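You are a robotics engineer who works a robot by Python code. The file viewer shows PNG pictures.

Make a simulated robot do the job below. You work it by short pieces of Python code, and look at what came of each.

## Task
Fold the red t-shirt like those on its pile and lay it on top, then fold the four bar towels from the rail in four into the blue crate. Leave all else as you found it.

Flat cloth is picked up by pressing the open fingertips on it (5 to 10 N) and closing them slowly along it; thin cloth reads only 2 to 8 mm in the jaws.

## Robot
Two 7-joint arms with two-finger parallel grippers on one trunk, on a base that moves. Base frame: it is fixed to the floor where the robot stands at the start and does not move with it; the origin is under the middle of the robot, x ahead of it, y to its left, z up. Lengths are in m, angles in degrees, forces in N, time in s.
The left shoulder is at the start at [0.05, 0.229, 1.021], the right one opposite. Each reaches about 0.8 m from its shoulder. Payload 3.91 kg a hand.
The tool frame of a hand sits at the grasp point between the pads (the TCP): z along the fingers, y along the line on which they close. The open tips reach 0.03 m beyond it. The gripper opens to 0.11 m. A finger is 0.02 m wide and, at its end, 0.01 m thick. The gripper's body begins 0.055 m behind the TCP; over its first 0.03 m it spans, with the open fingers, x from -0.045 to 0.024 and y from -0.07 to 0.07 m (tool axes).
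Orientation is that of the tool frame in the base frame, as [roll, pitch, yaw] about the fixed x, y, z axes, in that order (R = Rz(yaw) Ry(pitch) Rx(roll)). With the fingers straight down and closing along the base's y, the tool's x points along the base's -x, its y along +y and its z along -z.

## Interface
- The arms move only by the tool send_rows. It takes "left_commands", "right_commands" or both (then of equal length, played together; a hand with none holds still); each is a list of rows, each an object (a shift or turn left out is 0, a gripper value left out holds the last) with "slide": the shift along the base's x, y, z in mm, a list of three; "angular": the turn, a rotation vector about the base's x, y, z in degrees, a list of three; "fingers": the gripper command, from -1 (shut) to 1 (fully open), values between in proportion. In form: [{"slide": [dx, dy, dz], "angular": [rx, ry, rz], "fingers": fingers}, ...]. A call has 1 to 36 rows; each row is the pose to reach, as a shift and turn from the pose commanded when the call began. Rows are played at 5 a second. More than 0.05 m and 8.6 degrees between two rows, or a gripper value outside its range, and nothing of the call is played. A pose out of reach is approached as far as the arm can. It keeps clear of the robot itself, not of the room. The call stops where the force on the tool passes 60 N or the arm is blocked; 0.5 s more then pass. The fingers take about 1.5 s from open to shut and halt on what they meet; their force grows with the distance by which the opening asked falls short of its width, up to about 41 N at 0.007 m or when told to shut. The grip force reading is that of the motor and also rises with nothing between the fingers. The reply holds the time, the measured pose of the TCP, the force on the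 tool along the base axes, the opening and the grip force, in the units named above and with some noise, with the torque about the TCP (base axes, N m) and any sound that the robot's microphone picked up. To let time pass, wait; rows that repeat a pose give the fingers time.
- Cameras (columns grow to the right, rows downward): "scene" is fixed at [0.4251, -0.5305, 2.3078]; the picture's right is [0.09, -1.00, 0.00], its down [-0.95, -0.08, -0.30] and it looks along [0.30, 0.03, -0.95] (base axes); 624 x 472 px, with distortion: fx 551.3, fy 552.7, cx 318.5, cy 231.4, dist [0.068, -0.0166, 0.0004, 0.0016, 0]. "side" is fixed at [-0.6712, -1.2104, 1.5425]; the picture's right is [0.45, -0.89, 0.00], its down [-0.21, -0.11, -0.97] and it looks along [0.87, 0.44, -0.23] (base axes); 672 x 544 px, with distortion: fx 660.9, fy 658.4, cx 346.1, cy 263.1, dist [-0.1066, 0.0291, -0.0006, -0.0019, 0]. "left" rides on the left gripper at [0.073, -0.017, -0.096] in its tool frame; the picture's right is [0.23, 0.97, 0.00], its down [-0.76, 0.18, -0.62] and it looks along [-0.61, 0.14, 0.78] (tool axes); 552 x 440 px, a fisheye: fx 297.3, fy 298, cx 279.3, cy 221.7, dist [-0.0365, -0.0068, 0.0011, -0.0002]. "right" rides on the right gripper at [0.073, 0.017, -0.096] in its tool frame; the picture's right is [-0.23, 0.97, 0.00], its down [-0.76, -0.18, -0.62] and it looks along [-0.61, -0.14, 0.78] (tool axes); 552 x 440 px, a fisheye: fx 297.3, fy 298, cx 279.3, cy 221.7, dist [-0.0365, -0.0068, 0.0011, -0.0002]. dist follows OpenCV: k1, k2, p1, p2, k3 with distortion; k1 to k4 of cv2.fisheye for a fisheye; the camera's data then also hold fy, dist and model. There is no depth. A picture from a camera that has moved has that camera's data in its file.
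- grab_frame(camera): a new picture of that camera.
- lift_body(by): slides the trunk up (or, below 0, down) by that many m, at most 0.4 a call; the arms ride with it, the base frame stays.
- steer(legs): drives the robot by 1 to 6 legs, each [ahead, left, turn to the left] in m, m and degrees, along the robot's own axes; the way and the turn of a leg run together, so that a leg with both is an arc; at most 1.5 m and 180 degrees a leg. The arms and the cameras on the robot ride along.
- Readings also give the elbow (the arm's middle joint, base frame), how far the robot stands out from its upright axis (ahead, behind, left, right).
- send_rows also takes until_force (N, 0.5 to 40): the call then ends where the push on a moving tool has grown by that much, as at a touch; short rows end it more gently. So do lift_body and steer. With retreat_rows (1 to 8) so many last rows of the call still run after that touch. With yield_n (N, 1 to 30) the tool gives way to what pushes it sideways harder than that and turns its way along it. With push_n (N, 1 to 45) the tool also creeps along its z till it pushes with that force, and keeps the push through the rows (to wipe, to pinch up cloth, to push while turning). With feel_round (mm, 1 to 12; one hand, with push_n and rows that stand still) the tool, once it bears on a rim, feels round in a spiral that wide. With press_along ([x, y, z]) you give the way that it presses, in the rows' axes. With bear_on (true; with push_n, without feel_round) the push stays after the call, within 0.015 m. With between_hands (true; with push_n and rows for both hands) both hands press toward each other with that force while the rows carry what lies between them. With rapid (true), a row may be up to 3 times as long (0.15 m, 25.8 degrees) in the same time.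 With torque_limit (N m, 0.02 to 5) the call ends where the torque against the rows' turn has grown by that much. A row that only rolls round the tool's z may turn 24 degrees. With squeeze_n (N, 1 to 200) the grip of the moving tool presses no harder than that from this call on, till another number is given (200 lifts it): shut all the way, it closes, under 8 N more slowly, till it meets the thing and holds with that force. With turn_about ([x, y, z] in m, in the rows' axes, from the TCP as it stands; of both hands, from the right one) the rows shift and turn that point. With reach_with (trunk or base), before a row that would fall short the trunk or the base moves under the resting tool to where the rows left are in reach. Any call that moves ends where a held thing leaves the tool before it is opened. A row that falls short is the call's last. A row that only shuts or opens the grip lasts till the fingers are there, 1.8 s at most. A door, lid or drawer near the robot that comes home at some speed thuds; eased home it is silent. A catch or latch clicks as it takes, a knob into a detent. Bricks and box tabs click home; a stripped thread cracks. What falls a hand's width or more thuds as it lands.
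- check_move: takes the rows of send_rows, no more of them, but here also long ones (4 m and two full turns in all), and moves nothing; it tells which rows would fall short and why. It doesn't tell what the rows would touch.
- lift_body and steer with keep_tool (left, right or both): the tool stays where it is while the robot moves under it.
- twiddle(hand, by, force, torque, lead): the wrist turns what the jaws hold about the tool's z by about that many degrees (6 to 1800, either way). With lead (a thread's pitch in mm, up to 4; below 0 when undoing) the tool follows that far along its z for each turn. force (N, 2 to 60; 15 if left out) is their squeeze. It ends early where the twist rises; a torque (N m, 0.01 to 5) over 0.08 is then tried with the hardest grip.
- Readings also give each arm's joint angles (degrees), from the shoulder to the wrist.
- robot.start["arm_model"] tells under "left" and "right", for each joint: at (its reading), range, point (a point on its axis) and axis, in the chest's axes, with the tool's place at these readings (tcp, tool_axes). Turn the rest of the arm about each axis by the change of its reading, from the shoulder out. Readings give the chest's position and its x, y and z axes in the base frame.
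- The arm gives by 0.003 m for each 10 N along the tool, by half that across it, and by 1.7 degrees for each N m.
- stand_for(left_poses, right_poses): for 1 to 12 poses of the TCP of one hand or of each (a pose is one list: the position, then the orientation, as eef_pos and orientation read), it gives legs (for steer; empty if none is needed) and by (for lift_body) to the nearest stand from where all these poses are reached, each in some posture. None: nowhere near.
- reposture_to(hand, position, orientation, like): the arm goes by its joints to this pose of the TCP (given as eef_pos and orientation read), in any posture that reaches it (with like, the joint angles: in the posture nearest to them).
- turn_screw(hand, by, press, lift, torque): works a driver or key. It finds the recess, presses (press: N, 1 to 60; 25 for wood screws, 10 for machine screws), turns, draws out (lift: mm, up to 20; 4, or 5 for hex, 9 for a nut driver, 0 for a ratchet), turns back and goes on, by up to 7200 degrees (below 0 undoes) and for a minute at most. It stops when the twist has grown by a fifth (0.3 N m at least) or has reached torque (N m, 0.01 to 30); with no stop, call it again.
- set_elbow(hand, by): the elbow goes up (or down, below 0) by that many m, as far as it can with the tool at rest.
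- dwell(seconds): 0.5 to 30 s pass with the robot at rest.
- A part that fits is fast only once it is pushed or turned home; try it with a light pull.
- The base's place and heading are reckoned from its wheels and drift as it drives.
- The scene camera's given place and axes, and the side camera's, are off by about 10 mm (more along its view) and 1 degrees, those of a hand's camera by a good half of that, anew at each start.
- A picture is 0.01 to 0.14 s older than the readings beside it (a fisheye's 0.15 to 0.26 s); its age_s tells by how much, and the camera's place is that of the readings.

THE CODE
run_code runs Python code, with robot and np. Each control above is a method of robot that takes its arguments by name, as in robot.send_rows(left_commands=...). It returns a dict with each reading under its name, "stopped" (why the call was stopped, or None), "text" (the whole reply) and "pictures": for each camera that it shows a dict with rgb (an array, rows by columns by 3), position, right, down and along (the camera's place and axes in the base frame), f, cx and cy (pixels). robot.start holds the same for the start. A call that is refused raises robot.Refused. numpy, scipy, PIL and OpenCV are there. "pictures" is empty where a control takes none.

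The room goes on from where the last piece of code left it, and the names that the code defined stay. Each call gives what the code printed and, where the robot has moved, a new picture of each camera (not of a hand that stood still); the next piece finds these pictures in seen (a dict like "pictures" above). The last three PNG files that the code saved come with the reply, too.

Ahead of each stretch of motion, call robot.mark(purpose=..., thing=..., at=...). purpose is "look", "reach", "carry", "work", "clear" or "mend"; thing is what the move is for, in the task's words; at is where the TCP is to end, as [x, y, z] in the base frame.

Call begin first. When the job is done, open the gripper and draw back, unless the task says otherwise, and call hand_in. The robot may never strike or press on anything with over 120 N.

Request:
begin()

```text
The code runs in /workdir/runs/start0.
t: 0.0
left_eef_pos: [0.4133, -0.0146, 1.152]
left_orientation: [-179.5, 0.0, 179.9]
left_ft_force: [0.0, 0.0, 0.0]
left_moment: [0.0, 0.0, 0.0]
left_gripper_width: 0.1101
left_finger_force: 0.0
left_joint angles: [142.6, 2.3, -109.8, 62.7, 143.7, -101.6, 56.5]
left_elbow: [0.244, 0.223, 1.264]
right_eef_pos: [0.4605, -0.3635, 1.0004]
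right_orientation: [179.9, 0.3, -179.7]
right_ft_force: [0.0, 0.0, 0.0]
right_moment: [0.0, 0.0, 0.0]
right_gripper_width: 0.1101
right_finger_force: 0.0
right_joint angles: [129.1, 58.8, -113.3, 89.0, -70.8, 100.8, -152.3]
right_elbow: [0.1919, -0.4852, 1.126]
trunk travel left (down, up): [-0.241, 0.262]
robot x, y, heading: [0.0017, 0.0059, 0.3]
stands out: [0.5, 0.3, 0.3, 0.55]
chest position: [-0.0001, -0.0, 1.0214]
chest axes: [[1.0, 0.0, 0.0], [0.0, 1.0, 0.0], [0.0, 0.0, 1.0]]
at 0 s; pictures: scene, right, left, side
```

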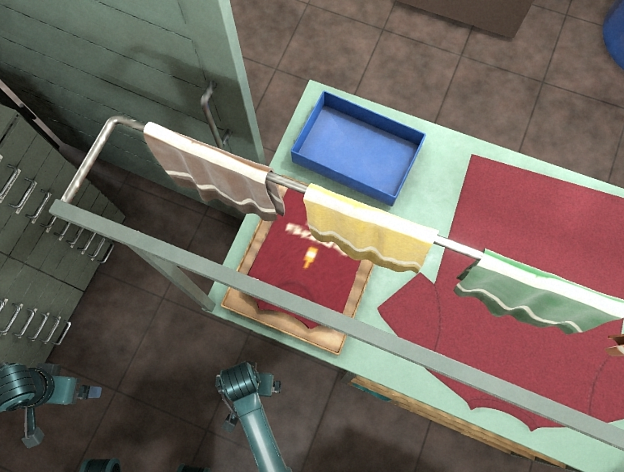

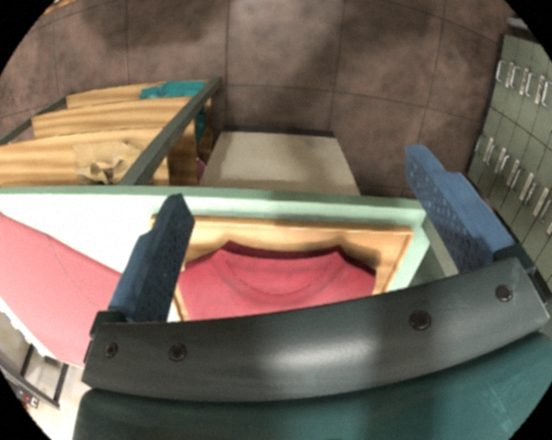

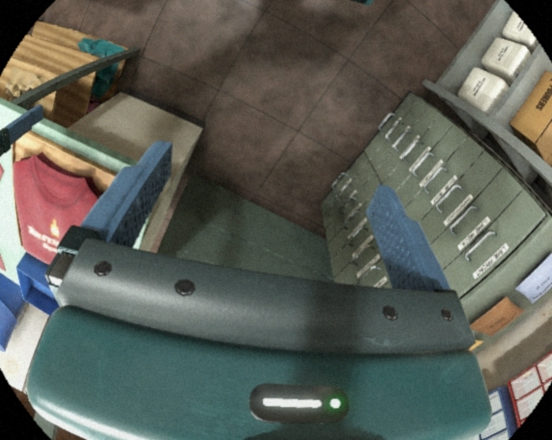

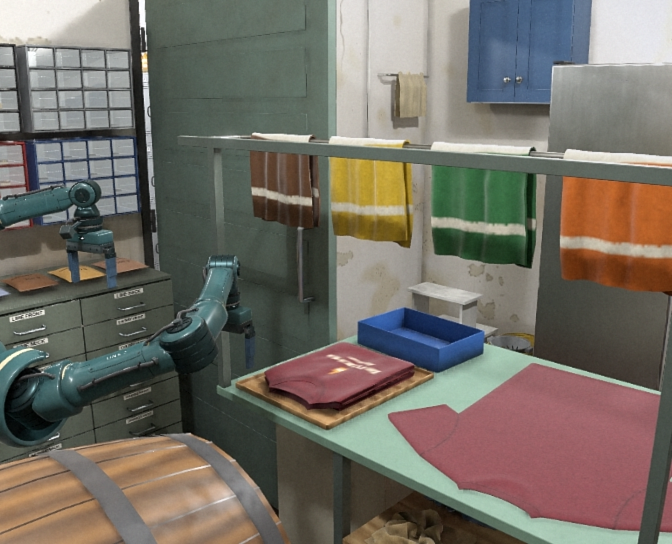

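```python
import cv2, json
from PIL import Image
print(robot.start.keys())
for k,v in robot.start['pictures'].items():
    print(k,{a:(b if a!='rgb' else b.shape) for a,b in v.items()})
print(robot.start['arm_model'])
print(robot.start['text'])
def save(rgb,name,s=2,crop=None):
    im=rgb
    if crop is not None:
        x0,y0,x1,y1=crop; im=im[y0:y1,x0:x1]
    im=cv2.resize(im,None,fx=s,fy=s,interpolation=cv2.INTER_CUBIC)
    Image.fromarray(im).save(name)
P=robot.start['pictures']
save(P['scene']['rgb'],'scene.png',2.5)
save(P['side']['rgb'],'side.png',2.5)
import os; print(os.getcwd())
```

```text
dict_keys(['stopped', 'text', 't', 'left_eef_pos', 'left_orientation', 'left_ft_force', 'left_moment', 'left_gripper_width', 'left_finger_force', 'left_joint angles', 'left_elbow', 'right_eef_pos', 'right_orientation', 'right_ft_force', 'right_moment', 'right_gripper_width', 'right_finger_force', 'right_joint angles', 'right_elbow', 'trunk travel left (down, up)', 'robot x, y, heading', 'stands out', 'chest position', 'chest axes', 'pictures', 'arm_model'])
scene {'position': array([ 0.4251, -0.5305,  2.3078]), 'right': array([ 0.0862, -0.9963,  0.    ]), 'down': array([-0.9499, -0.0821, -0.3015]), 'along': array([ 0.3004,  0.026 , -0.9535]), 'f': 551.3, 'cx': 318.5, 'cy': 231.4, 'fy': 552.7, 'dist': array([ 0.068 , -0.0166,  0.0004,  0.0016,  0.    ]), 'model': 'radial', 'age_s': 0.061, 'rgb': (472, 624, 3)}
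right {'position': array([ 0.3872, -0.3481,  1.0952]), 'right': array([0.222, 0.975, 0.002]), 'down': array([ 0.7597, -0.1743,  0.6266]), 'along': array([ 0.6113, -0.1377, -0.7793]), 'f': 297.3, 'cx': 279.3, 'cy': 221.7, 'fy': 298.0, 'dist': array([-0.0365, -0.0068,  0.0011, -0.0002]), 'model': 'fisheye', 'age_s': 0.234, 'rgb': (440, 552, 3)}
left {'position': array([ 0.341 , -0.0309,  1.2479]), 'right': array([-0.2248,  0.9744, -0.0086]), 'down': array([0.762 , 0.1814, 0.6217]), 'along': array([ 0.6074,  0.1332, -0.7832]), 'f': 297.3, 'cx': 279.3, 'cy': 221.7, 'fy': 298.0, 'dist': array([-0.0365, -0.0068,  0.0011, -0.0002]), 'model': 'fisheye', 'age_s': 0.222, 'rgb': (440, 552, 3)}
side {'position': array([-0.6712, -1.2104,  1.5425]), 'right': array([ 0.4503, -0.8929,  0.    ]), 'down': array([-0.2085, -0.1052, -0.9723]), 'along': array([ 0.8682,  0.4378, -0.2335]), 'f': 660.9, 'cx': 346.1, 'cy': 263.1, 'fy': 658.4, 'dist': array([-0.1066,  0.0291, -0.0006, -0.0019,  0.    ]), 'model': 'radial', 'age_s': 0.096, 'rgb': (544, 672, 3)}
{'left': {'at': [142.63, 2.3, -109.82, 62.7, 143.73, -101.61, 56.54], 'range': [[-66.0, 170.0], [-23.0, 147.0], [-147.0, 147.0], [2.0, 144.0], [-164.0, 164.0], [-115.0, 115.0], [-172.0, 172.0]], 'point': [[0.05, 0.1646, 0.0], [0.05, 0.229, 0.0], [0.1064, 0.2327, 0.0739], [0.2438, 0.2227, 0.2427], [0.3036, 0.1536, 0.2784], [0.4133, -0.0131, 0.3208], [0.4134, -0.0135, 0.2658]], 'axis': [[0.0, -1.0, 0.0], [-0.7948, 0.0, 0.6069], [-0.6064, -0.0402, -0.7941], [0.7394, 0.3388, -0.5818], [-0.5379, 0.8169, -0.208], [-0.8356, -0.5493, 0.004], [-0.0005, 0.008, 1.0]], 'slides': [False, False, False, False, False, False, False], 'tcp': [0.4134, -0.0146, 0.1308], 'tool_axes': [[-1.0, 0.0025, -0.0005], [0.0025, 1.0, -0.008], [0.0005, -0.008, -1.0]]}, 'right':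 {'at': [129.06, 58.81, -113.34, 88.99, -70.82, 100.84, -152.33], 'range': [[-66.0, 170.0], [-23.0, 147.0], [-147.0, 147.0], [2.0, 144.0], [-164.0, 164.0], [-115.0, 115.0], [-172.0, 172.0]], 'point': [[0.05, -0.1646, 0.0], [0.05, -0.229, 0.0], [0.0874, -0.3086, 0.0303], [0.1918, -0.4847, 0.1049], [0.2828, -0.4578, 0.1299], [0.4595, -0.3639, 0.1693], [0.4598, -0.3638, 0.1143]], 'axis': [[0.0, -1.0, 0.0], [0.6302, 0.0, -0.7764], [0.4021, -0.8555, 0.3263], [-0.3154, 0.2052, 0.9265], [0.8665, 0.4603, 0.1931], [-0.469, 0.8832, -0.0007], [0.0049, 0.0018, -1.0]], 'slides': [False, False, False, False, False, False, False], 'tcp': [0.4604, -0.3635, -0.0207], 'tool_axes': [[-1.0, -0.0053, -0.0049], [-0.0053, 1.0, 0.0018], [0.0049, 0.0018, -1.0]]}}
t: 0.0
left_eef_pos: [0.4133, -0.0146, 1.152]
left_orientation: [-179.5, 0.0, 179.9]
left_ft_force: [0.0, 0.0, 0.0]
left_moment: [0.0, 0.0, 0.0]
left_gripper_width: 0.1101
left_finger_force: 0.0
left_joint angles: [142.6, 2.3, -109.8, 62.7, 143.7, -101.6, 56.5]
left_elbow: [0.244, 0.223, 1.264]
right_eef_pos: [0.4605, -0.3635, 1.0004]
right_orientation: [179.9, 0.3, -179.7]
right_ft_force: [0.0, 0.0, 0.0]
right_moment: [0.0, 0.0, 0.0]
right_gripper_width: 0.1101
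right_finger_force: 0.0
right_joint angles: [129.1, 58.8, -113.3, 89.0, -70.8, 100.8, -152.3]
right_elbow: [0.1919, -0.4852, 1.126]
trunk travel left (down, up): [-0.241, 0.262]
robot x, y, heading: [0.0017, 0.0059, 0.3]
stands out: [0.5, 0.3, 0.3, 0.55]
chest position: [-0.0001, -0.0, 1.0214]
chest axes: [[1.0, 0.0, 0.0], [0.0, 1.0, 0.0], [0.0, 0.0, 1.0]]
/workdir/runs/start0
at 0 s; pictures: scene.png, side.png
```

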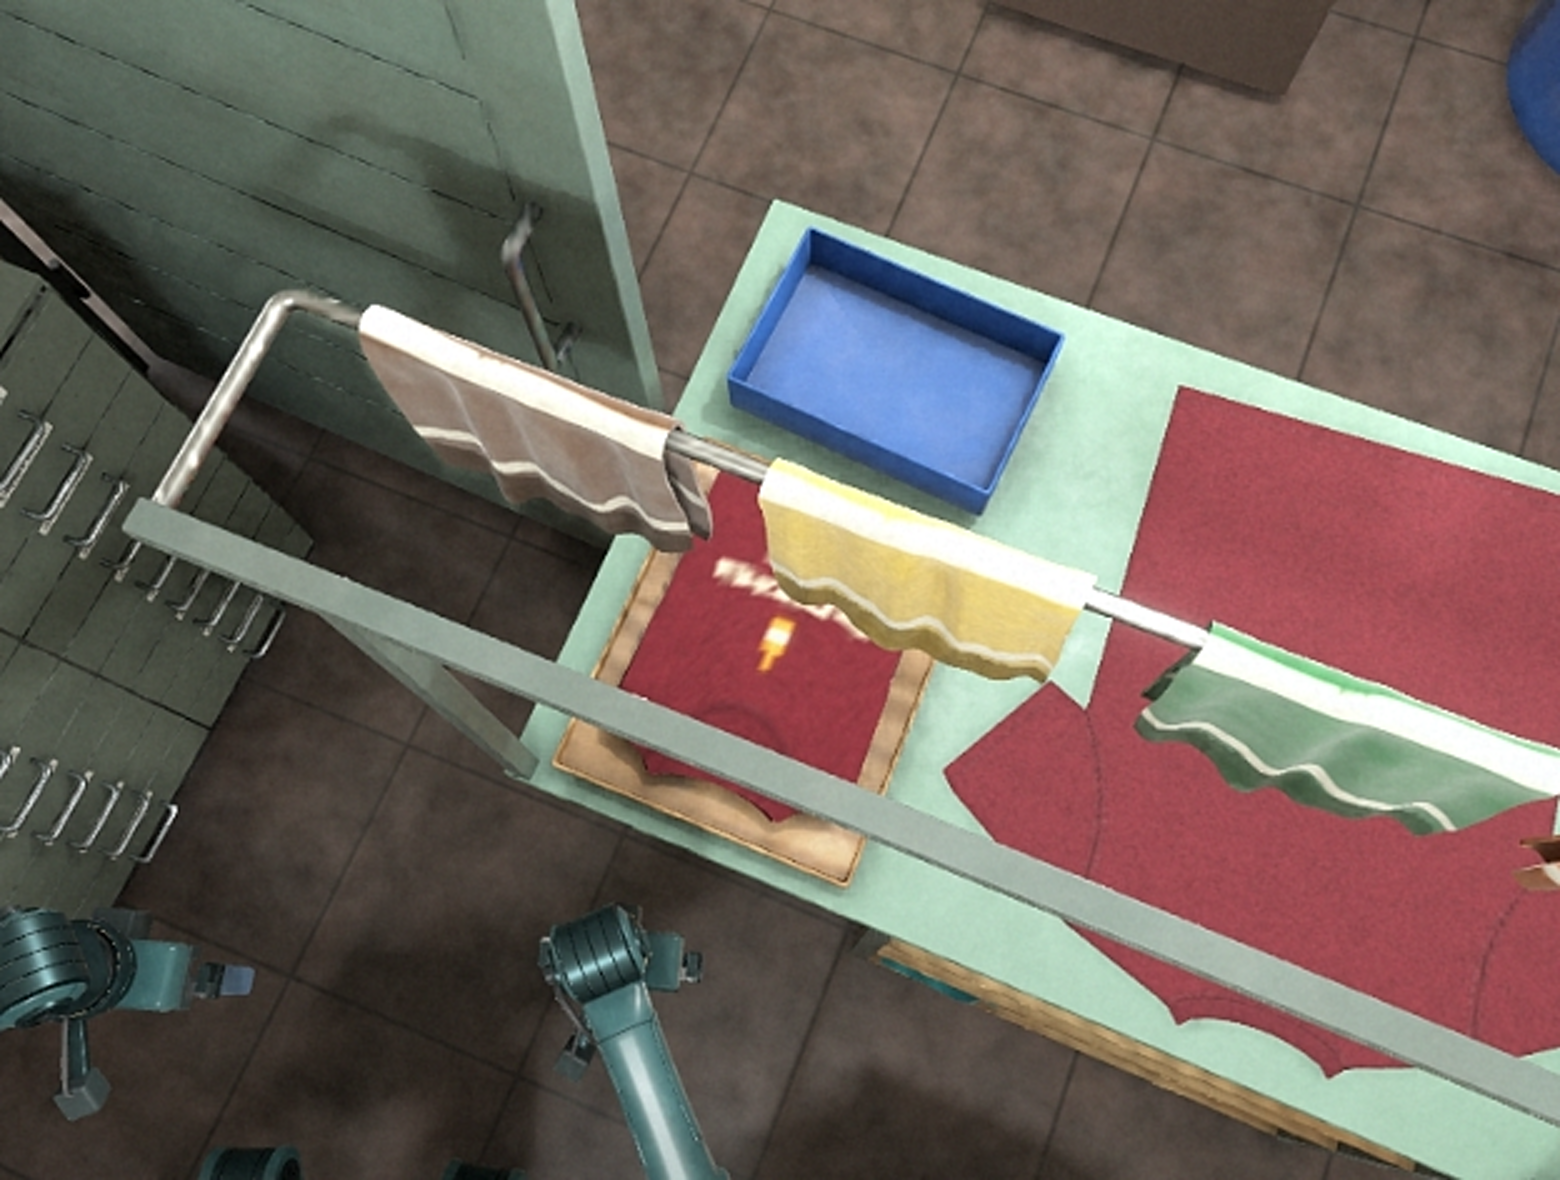

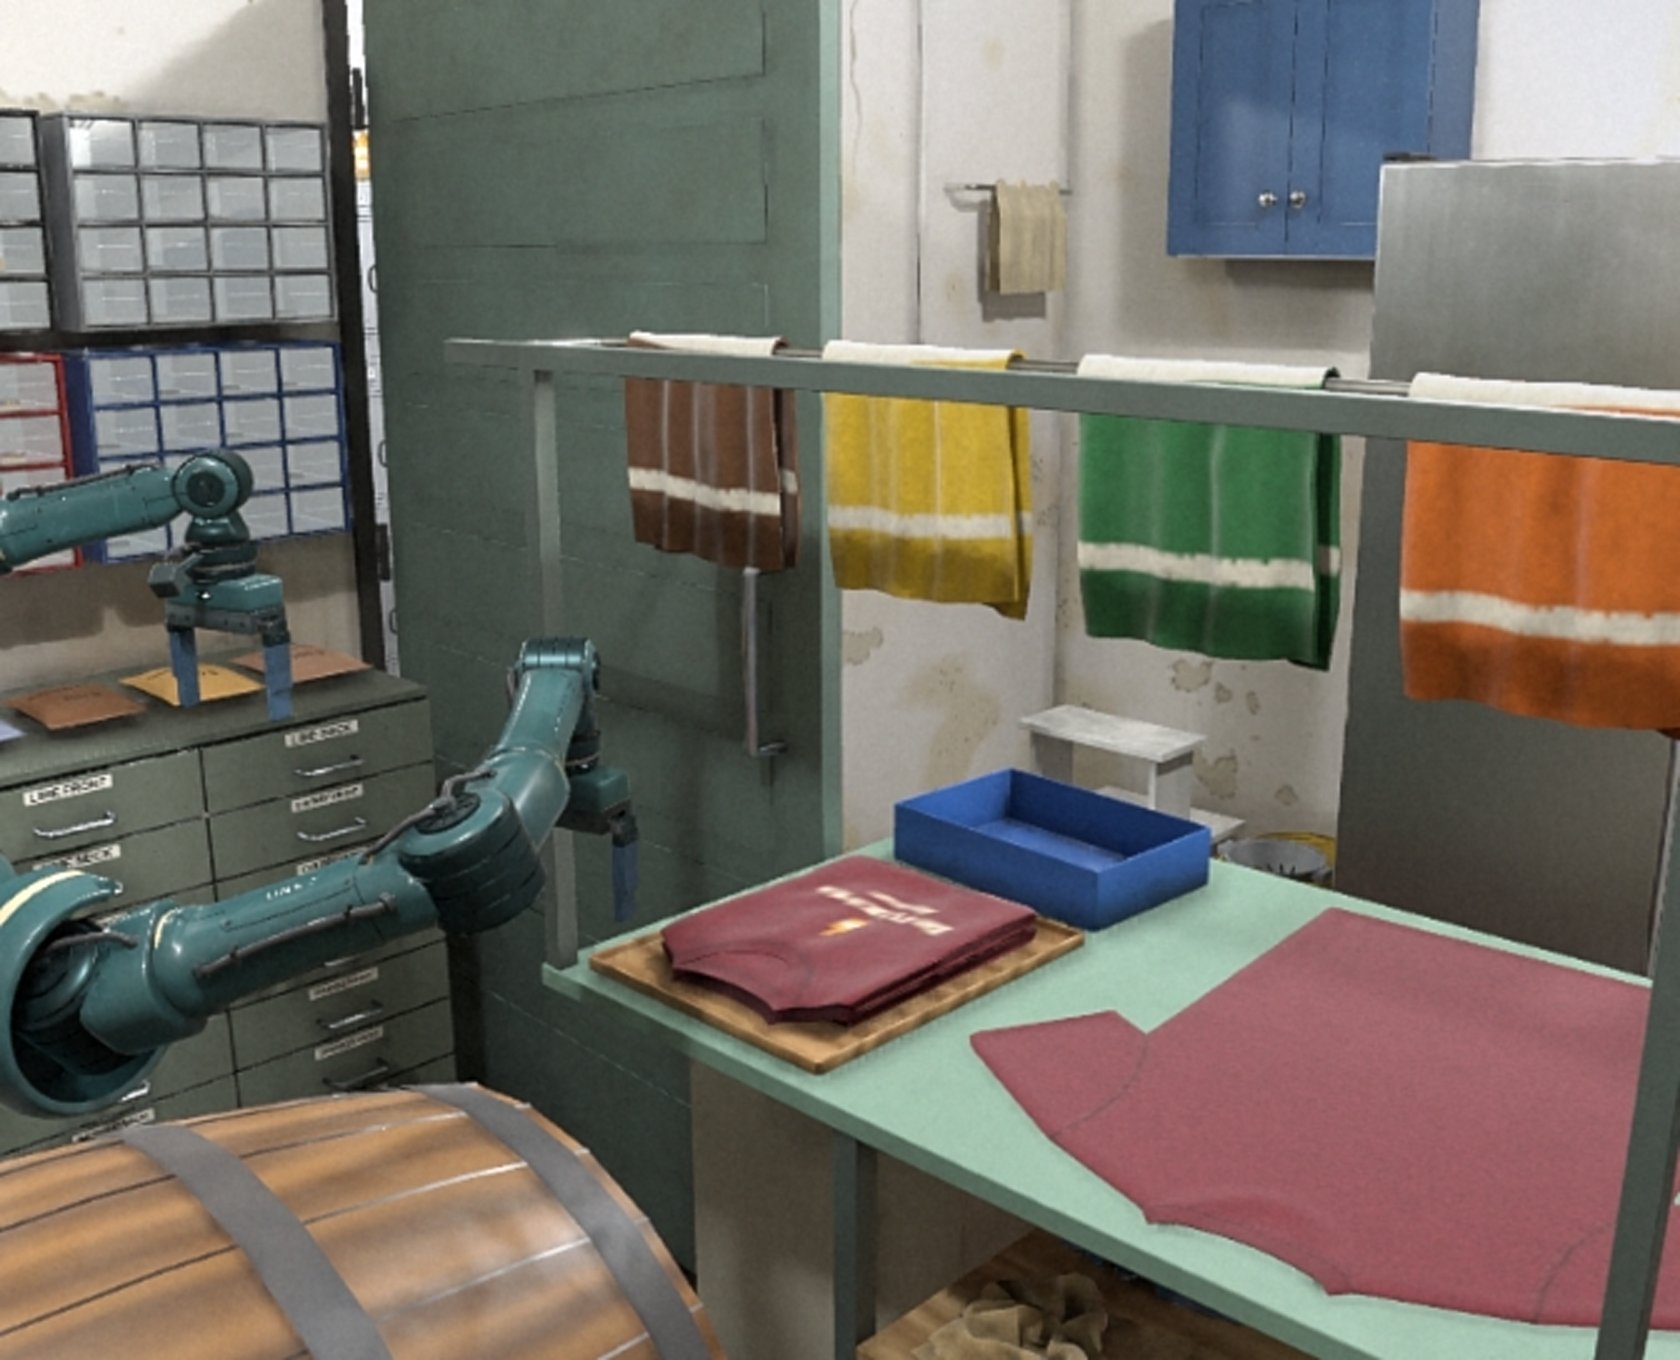

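```python
def ray(c,u,v):
    K=np.array([[c['f'],0,c['cx']],[0,c.get('fy',c['f']),c['cy']],[0,0,1.]])
    p=np.array([[[u,v]]],dtype=np.float64)
    if c.get('model')=='fisheye':
        xd=(u-c['cx'])/c['f']; yd=(v-c['cy'])/c['fy']; td=np.hypot(xd,yd)
        k=c['dist']; t=td
        for _ in range(20):
            f=t*(1+k[0]*t**2+k[1]*t**4+k[2]*t**6+k[3]*t**8)-td
            df=1+3*k[0]*t**2+5*k[1]*t**4+7*k[2]*t**6+9*k[3]*t**8
            t-=f/df
        s=np.sin(t)/max(td,1e-9); d=np.array([xd*s,yd*s,np.cos(t)])
    else:
        x,y=cv2.undistortPoints(p,K,np.array(c['dist']))[0,0]; d=np.array([x,y,1.])
    w=d[0]*np.array(c['right'])+d[1]*np.array(c['down'])+d[2]*np.array(c['along'])
    return np.array(c['position']),w/np.linalg.norm(w)
def proj(c,X):
    X=np.atleast_2d(X).astype(float)-np.array(c['position'])
    Rm=np.array([c['right'],c['down'],c['along']]); Y=X@Rm.T
    if c.get('model')=='fisheye':
        r=np.hypot(Y[:,0],Y[:,1]); t=np.arctan2(r,Y[:,2]); k=c['dist']
        td=t*(1+k[0]*t**2+k[1]*t**4+k[2]*t**6+k[3]*t**8)
        s=td/np.maximum(r,1e-9)
        return np.stack([c['cx']+c['f']*Y[:,0]*s,c['cy']+c['fy']*Y[:,1]*s],1)
    K=np.array([[c['f'],0,c['cx']],[0,c['fy'],c['cy']],[0,0,1.]])
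    return cv2.projectPoints(Y.reshape(-1,1,3),np.zeros(3),np.zeros(3),K,np.array(c['dist']))[0][:,0]
def onz(c,u,v,z):
    o,d=ray(c,u,v); return o+d*(z-o[2])/d[2]
def tri(*obs):
    A=np.zeros((3,3));b=np.zeros(3);rs=[]
    for c,u,v in obs:
        o,d=ray(c,u,v);M=np.eye(3)-np.outer(d,d);A+=M;b+=M@o;rs.append((o,d))
    X=np.linalg.solve(A,b)
    return X,[np.linalg.norm(np.cross(X-o,d)) for o,d in rs]
np.set_printoptions(precision=4,suppress=True,linewidth=150)
def U(p,s=2.5,o=(0,0)): return ((p[0]+.5)/s-.5+o[0],(p[1]+.5)/s-.5+o[1])
S=P['scene'];D=P['side']
pairs={'crFL':((810,230),(1010,770)),'crFR':((1064,335),(1209,828)),'crNR':((990,495),(1098,872)),'crNL':((728,378),(895,805)),
'hemL':((1180,386),(1328,908)),'slvL_out':((944,772),(971,1036)),'slvL_in':((1051,682),(1114,1011)),'pit':((1089,709),(1146,1034)),
'neckL':((1179,1024),(1151,1223)),'neckR':((1332,1078),(1333,1294)),'trayNR':((848,885),(818,1068)),'trayNL':((553,764),(590,961)),
'beamend':((135,500),(447,342)),'brownR':((680,428),(783,340)),'yelL':((775,460),(826,343)),'yelR':((1095,578),(1022,353)),'grnL':((1205,635),(1082,357)),'brL':((368,307),(632,334))}
for k,(a,b) in pairs.items():
    X,e=tri((S,*U(a)),(D,*U(b)));print(k,X,np.round(e,4))
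```

```text
crFL [ 1.2871 -0.4552  0.8923] [0.0172 0.0172]
crFR [ 1.1776 -0.7537  0.8927] [0.0159 0.0159]
crNR [ 0.9788 -0.6813  0.8914] [0.0144 0.0144]
crNL [ 1.0935 -0.3793  0.889 ] [0.0166 0.0166]
hemL [ 1.1612 -0.9031  0.8221] [0.0146 0.0146]
slvL_out [ 0.6845 -0.6556  0.8165] [0.0133 0.0133]
slvL_in [ 0.793  -0.7655  0.8206] [0.0146 0.0146]
pit [ 0.7674 -0.8077  0.8161] [0.0152 0.0152]
neckL [ 0.4519 -0.9081  0.8127] [0.0113 0.0113]
neckR [ 0.4167 -1.0583  0.8137] [0.0109 0.0109]
trayNR [ 0.5547 -0.5595  0.8196] [0.0151 0.0151]
trayNL [ 0.6535 -0.2316  0.8203] [0.0157 0.0157]
beamend [ 0.6954 -0.0568  1.4619] [0.0223 0.0223]
brownR [ 0.7766 -0.4076  1.4717] [0.0169 0.0169]
yelL [ 0.7577 -0.4691  1.472 ] [0.02 0.02]
yelR [ 0.7003 -0.6846  1.4709] [0.012 0.012]
grnL [ 0.6687 -0.7519  1.4716] [0.0128 0.0128]
brL [ 0.8445 -0.1853  1.4693] [0.0205 0.0205]
at 0 s; pictures: none, as the robot has not moved
```

```python
def avg(cam,n=6):
    fr=[robot.grab_frame(camera=cam) for _ in range(n)]
    fr=[f['pictures'][cam] for f in fr]
    c=dict(fr[-1]); c['rgb']=np.clip(np.mean([f['rgb'].astype(float) for f in fr],0),0,255).astype(np.uint8)
    return c
A0={k:avg(k) for k in ['scene','side','left','right']}
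save(A0['side']['rgb'],'a.png',3.6,(230,110,672,330))
save(A0['side']['rgb'],'b.png',6,(210,290,490,450))
save(A0['scene']['rgb'],'c.png',6,(190,70,440,370))
```

```text
at 0 s; pictures: a.png, b.png, c.png
```

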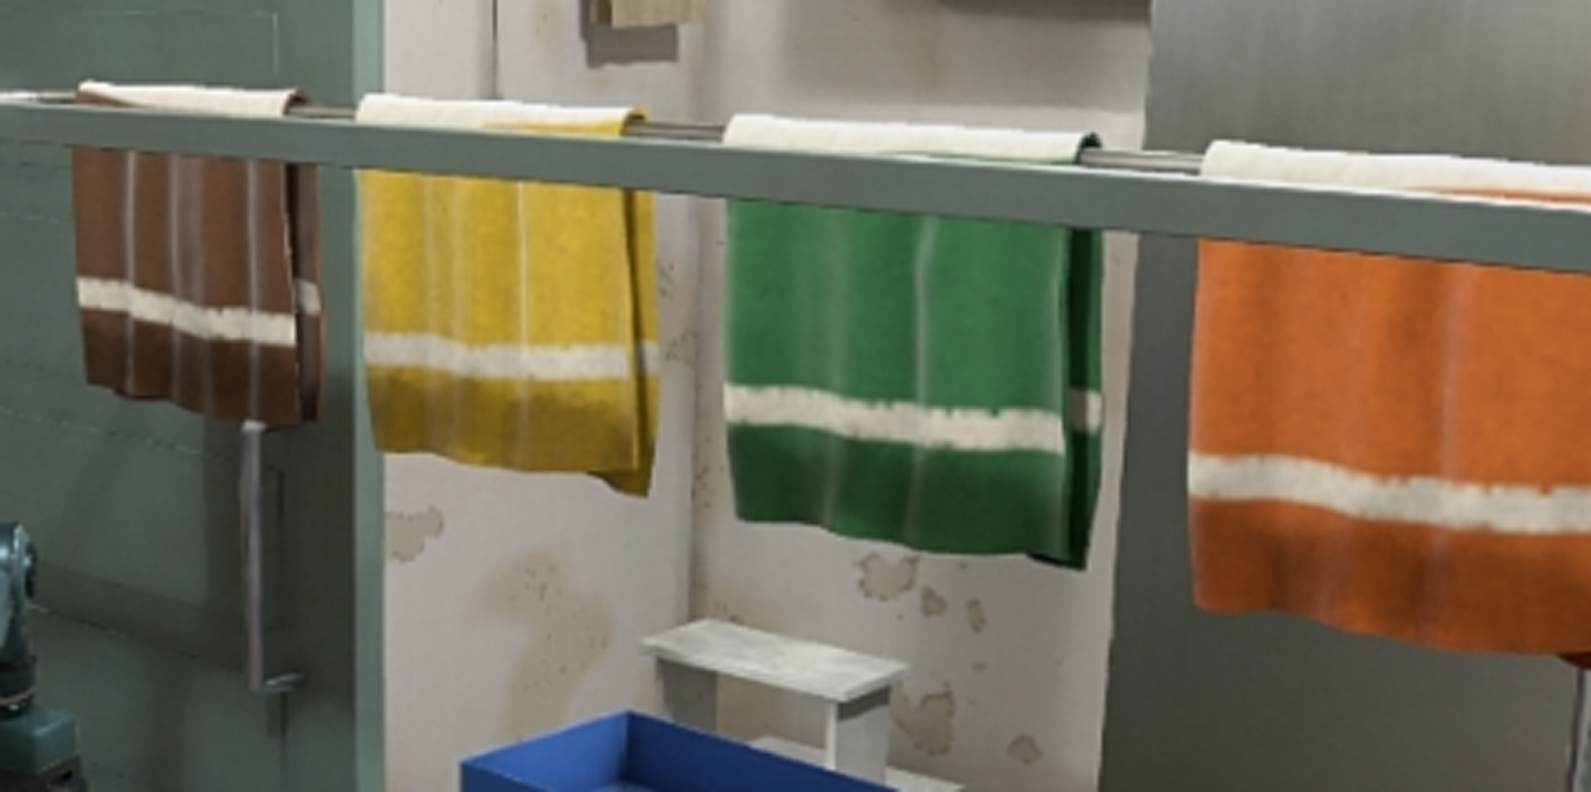

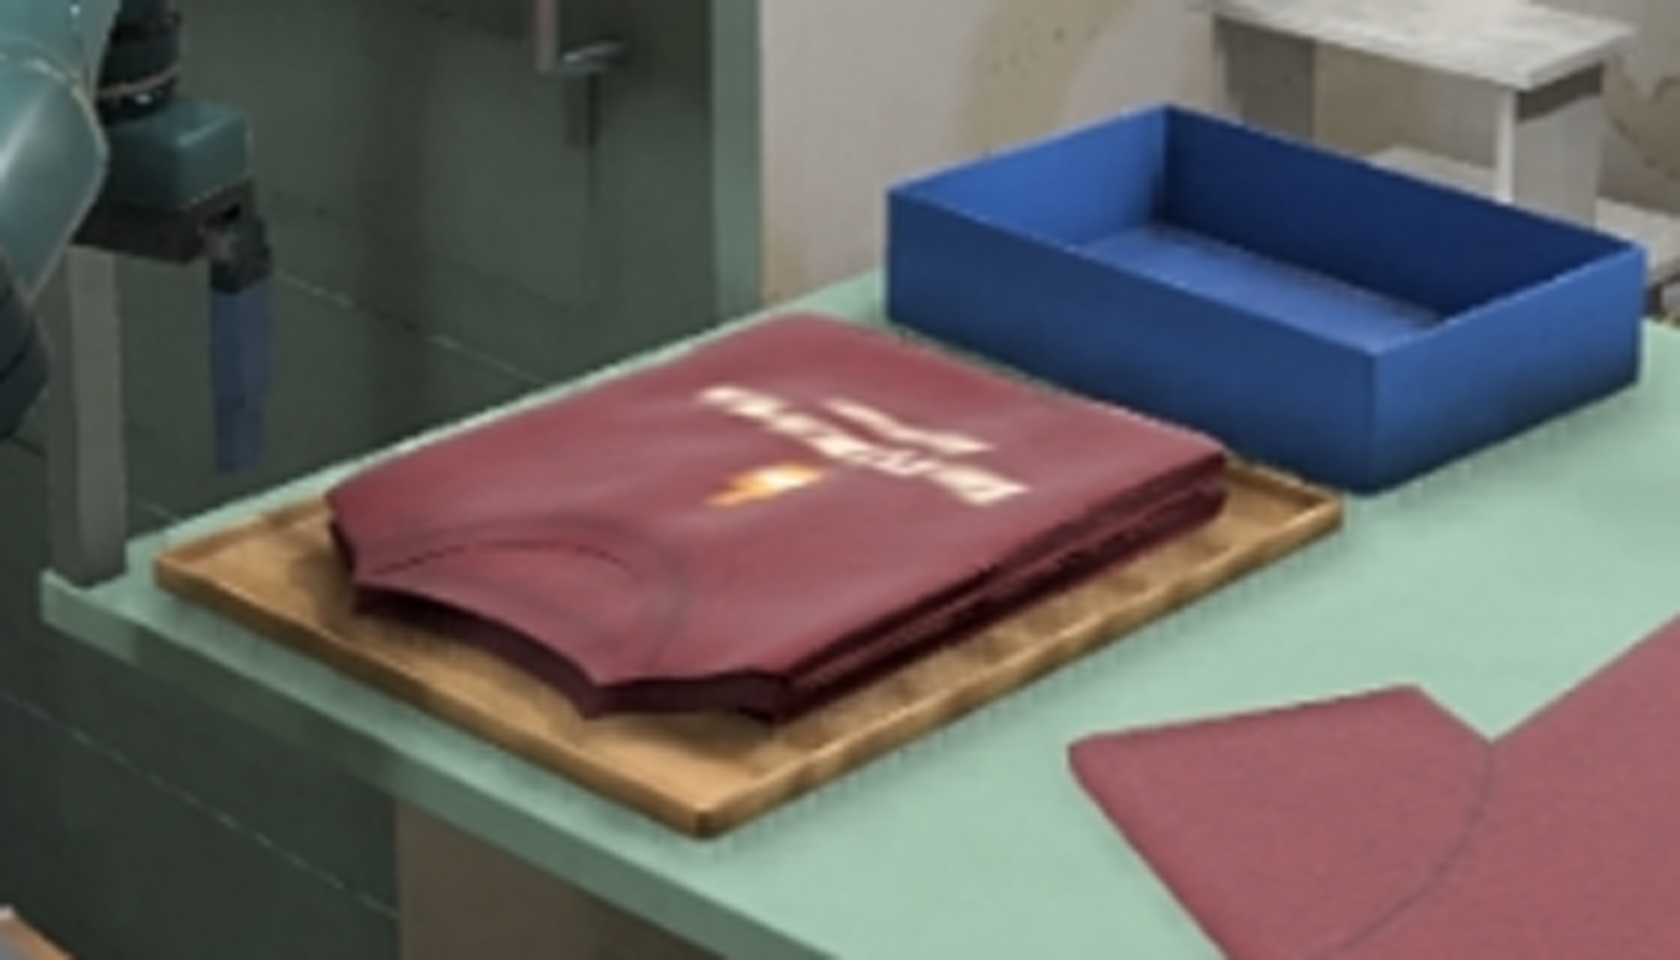

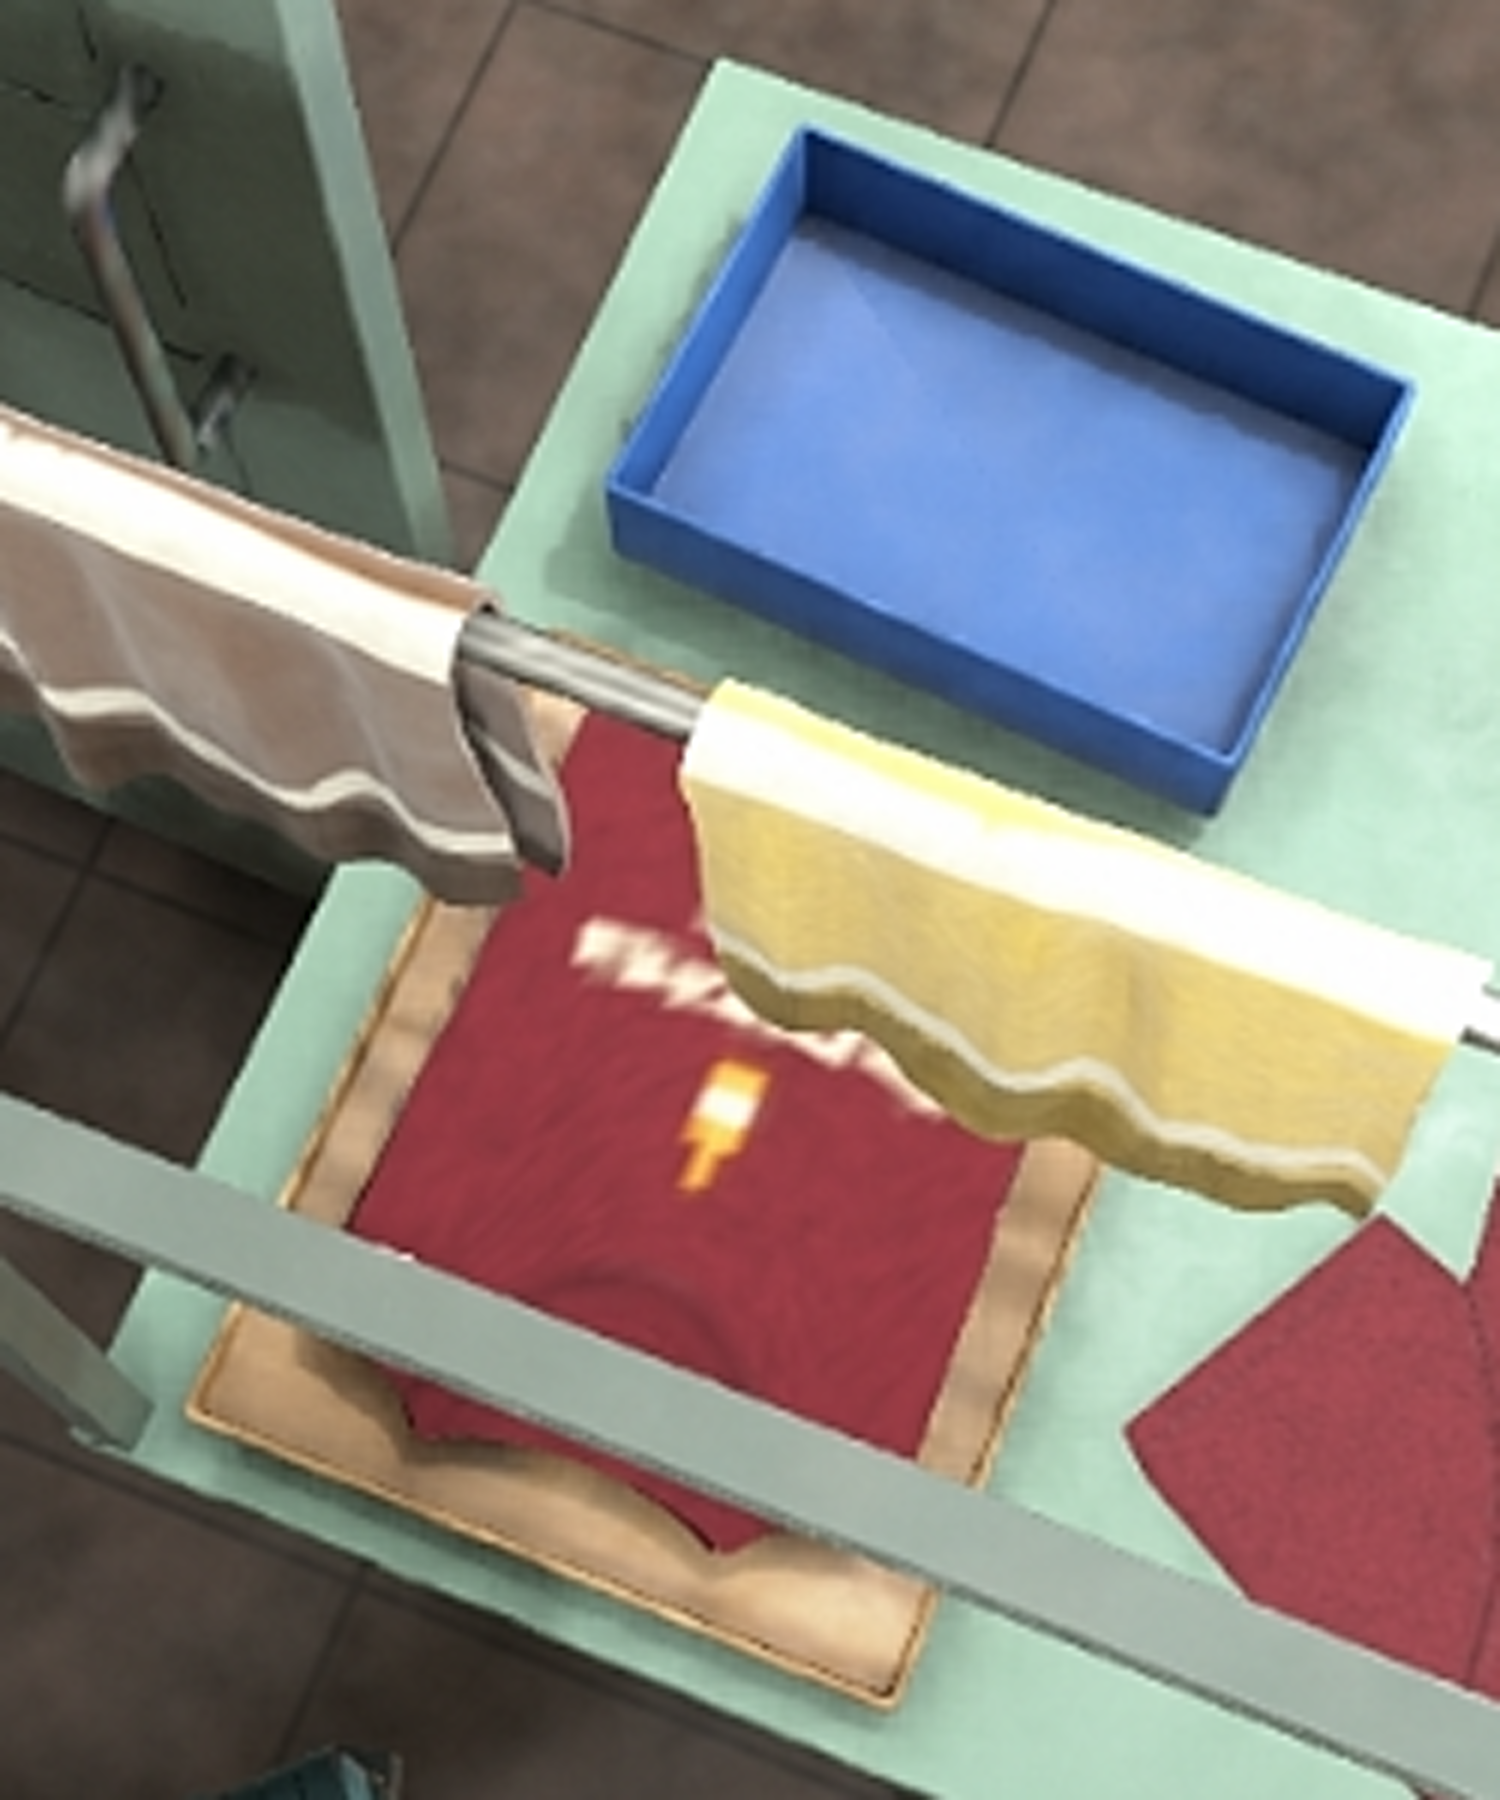

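```python
save(A0['right']['rgb'],'a.png',3)
save(A0['left']['rgb'],'b.png',3)
save(A0['side']['rgb'],'c.png',6,(20,170,280,400))
```

```text
at 0 s; pictures: a.png, b.png, c.png
```

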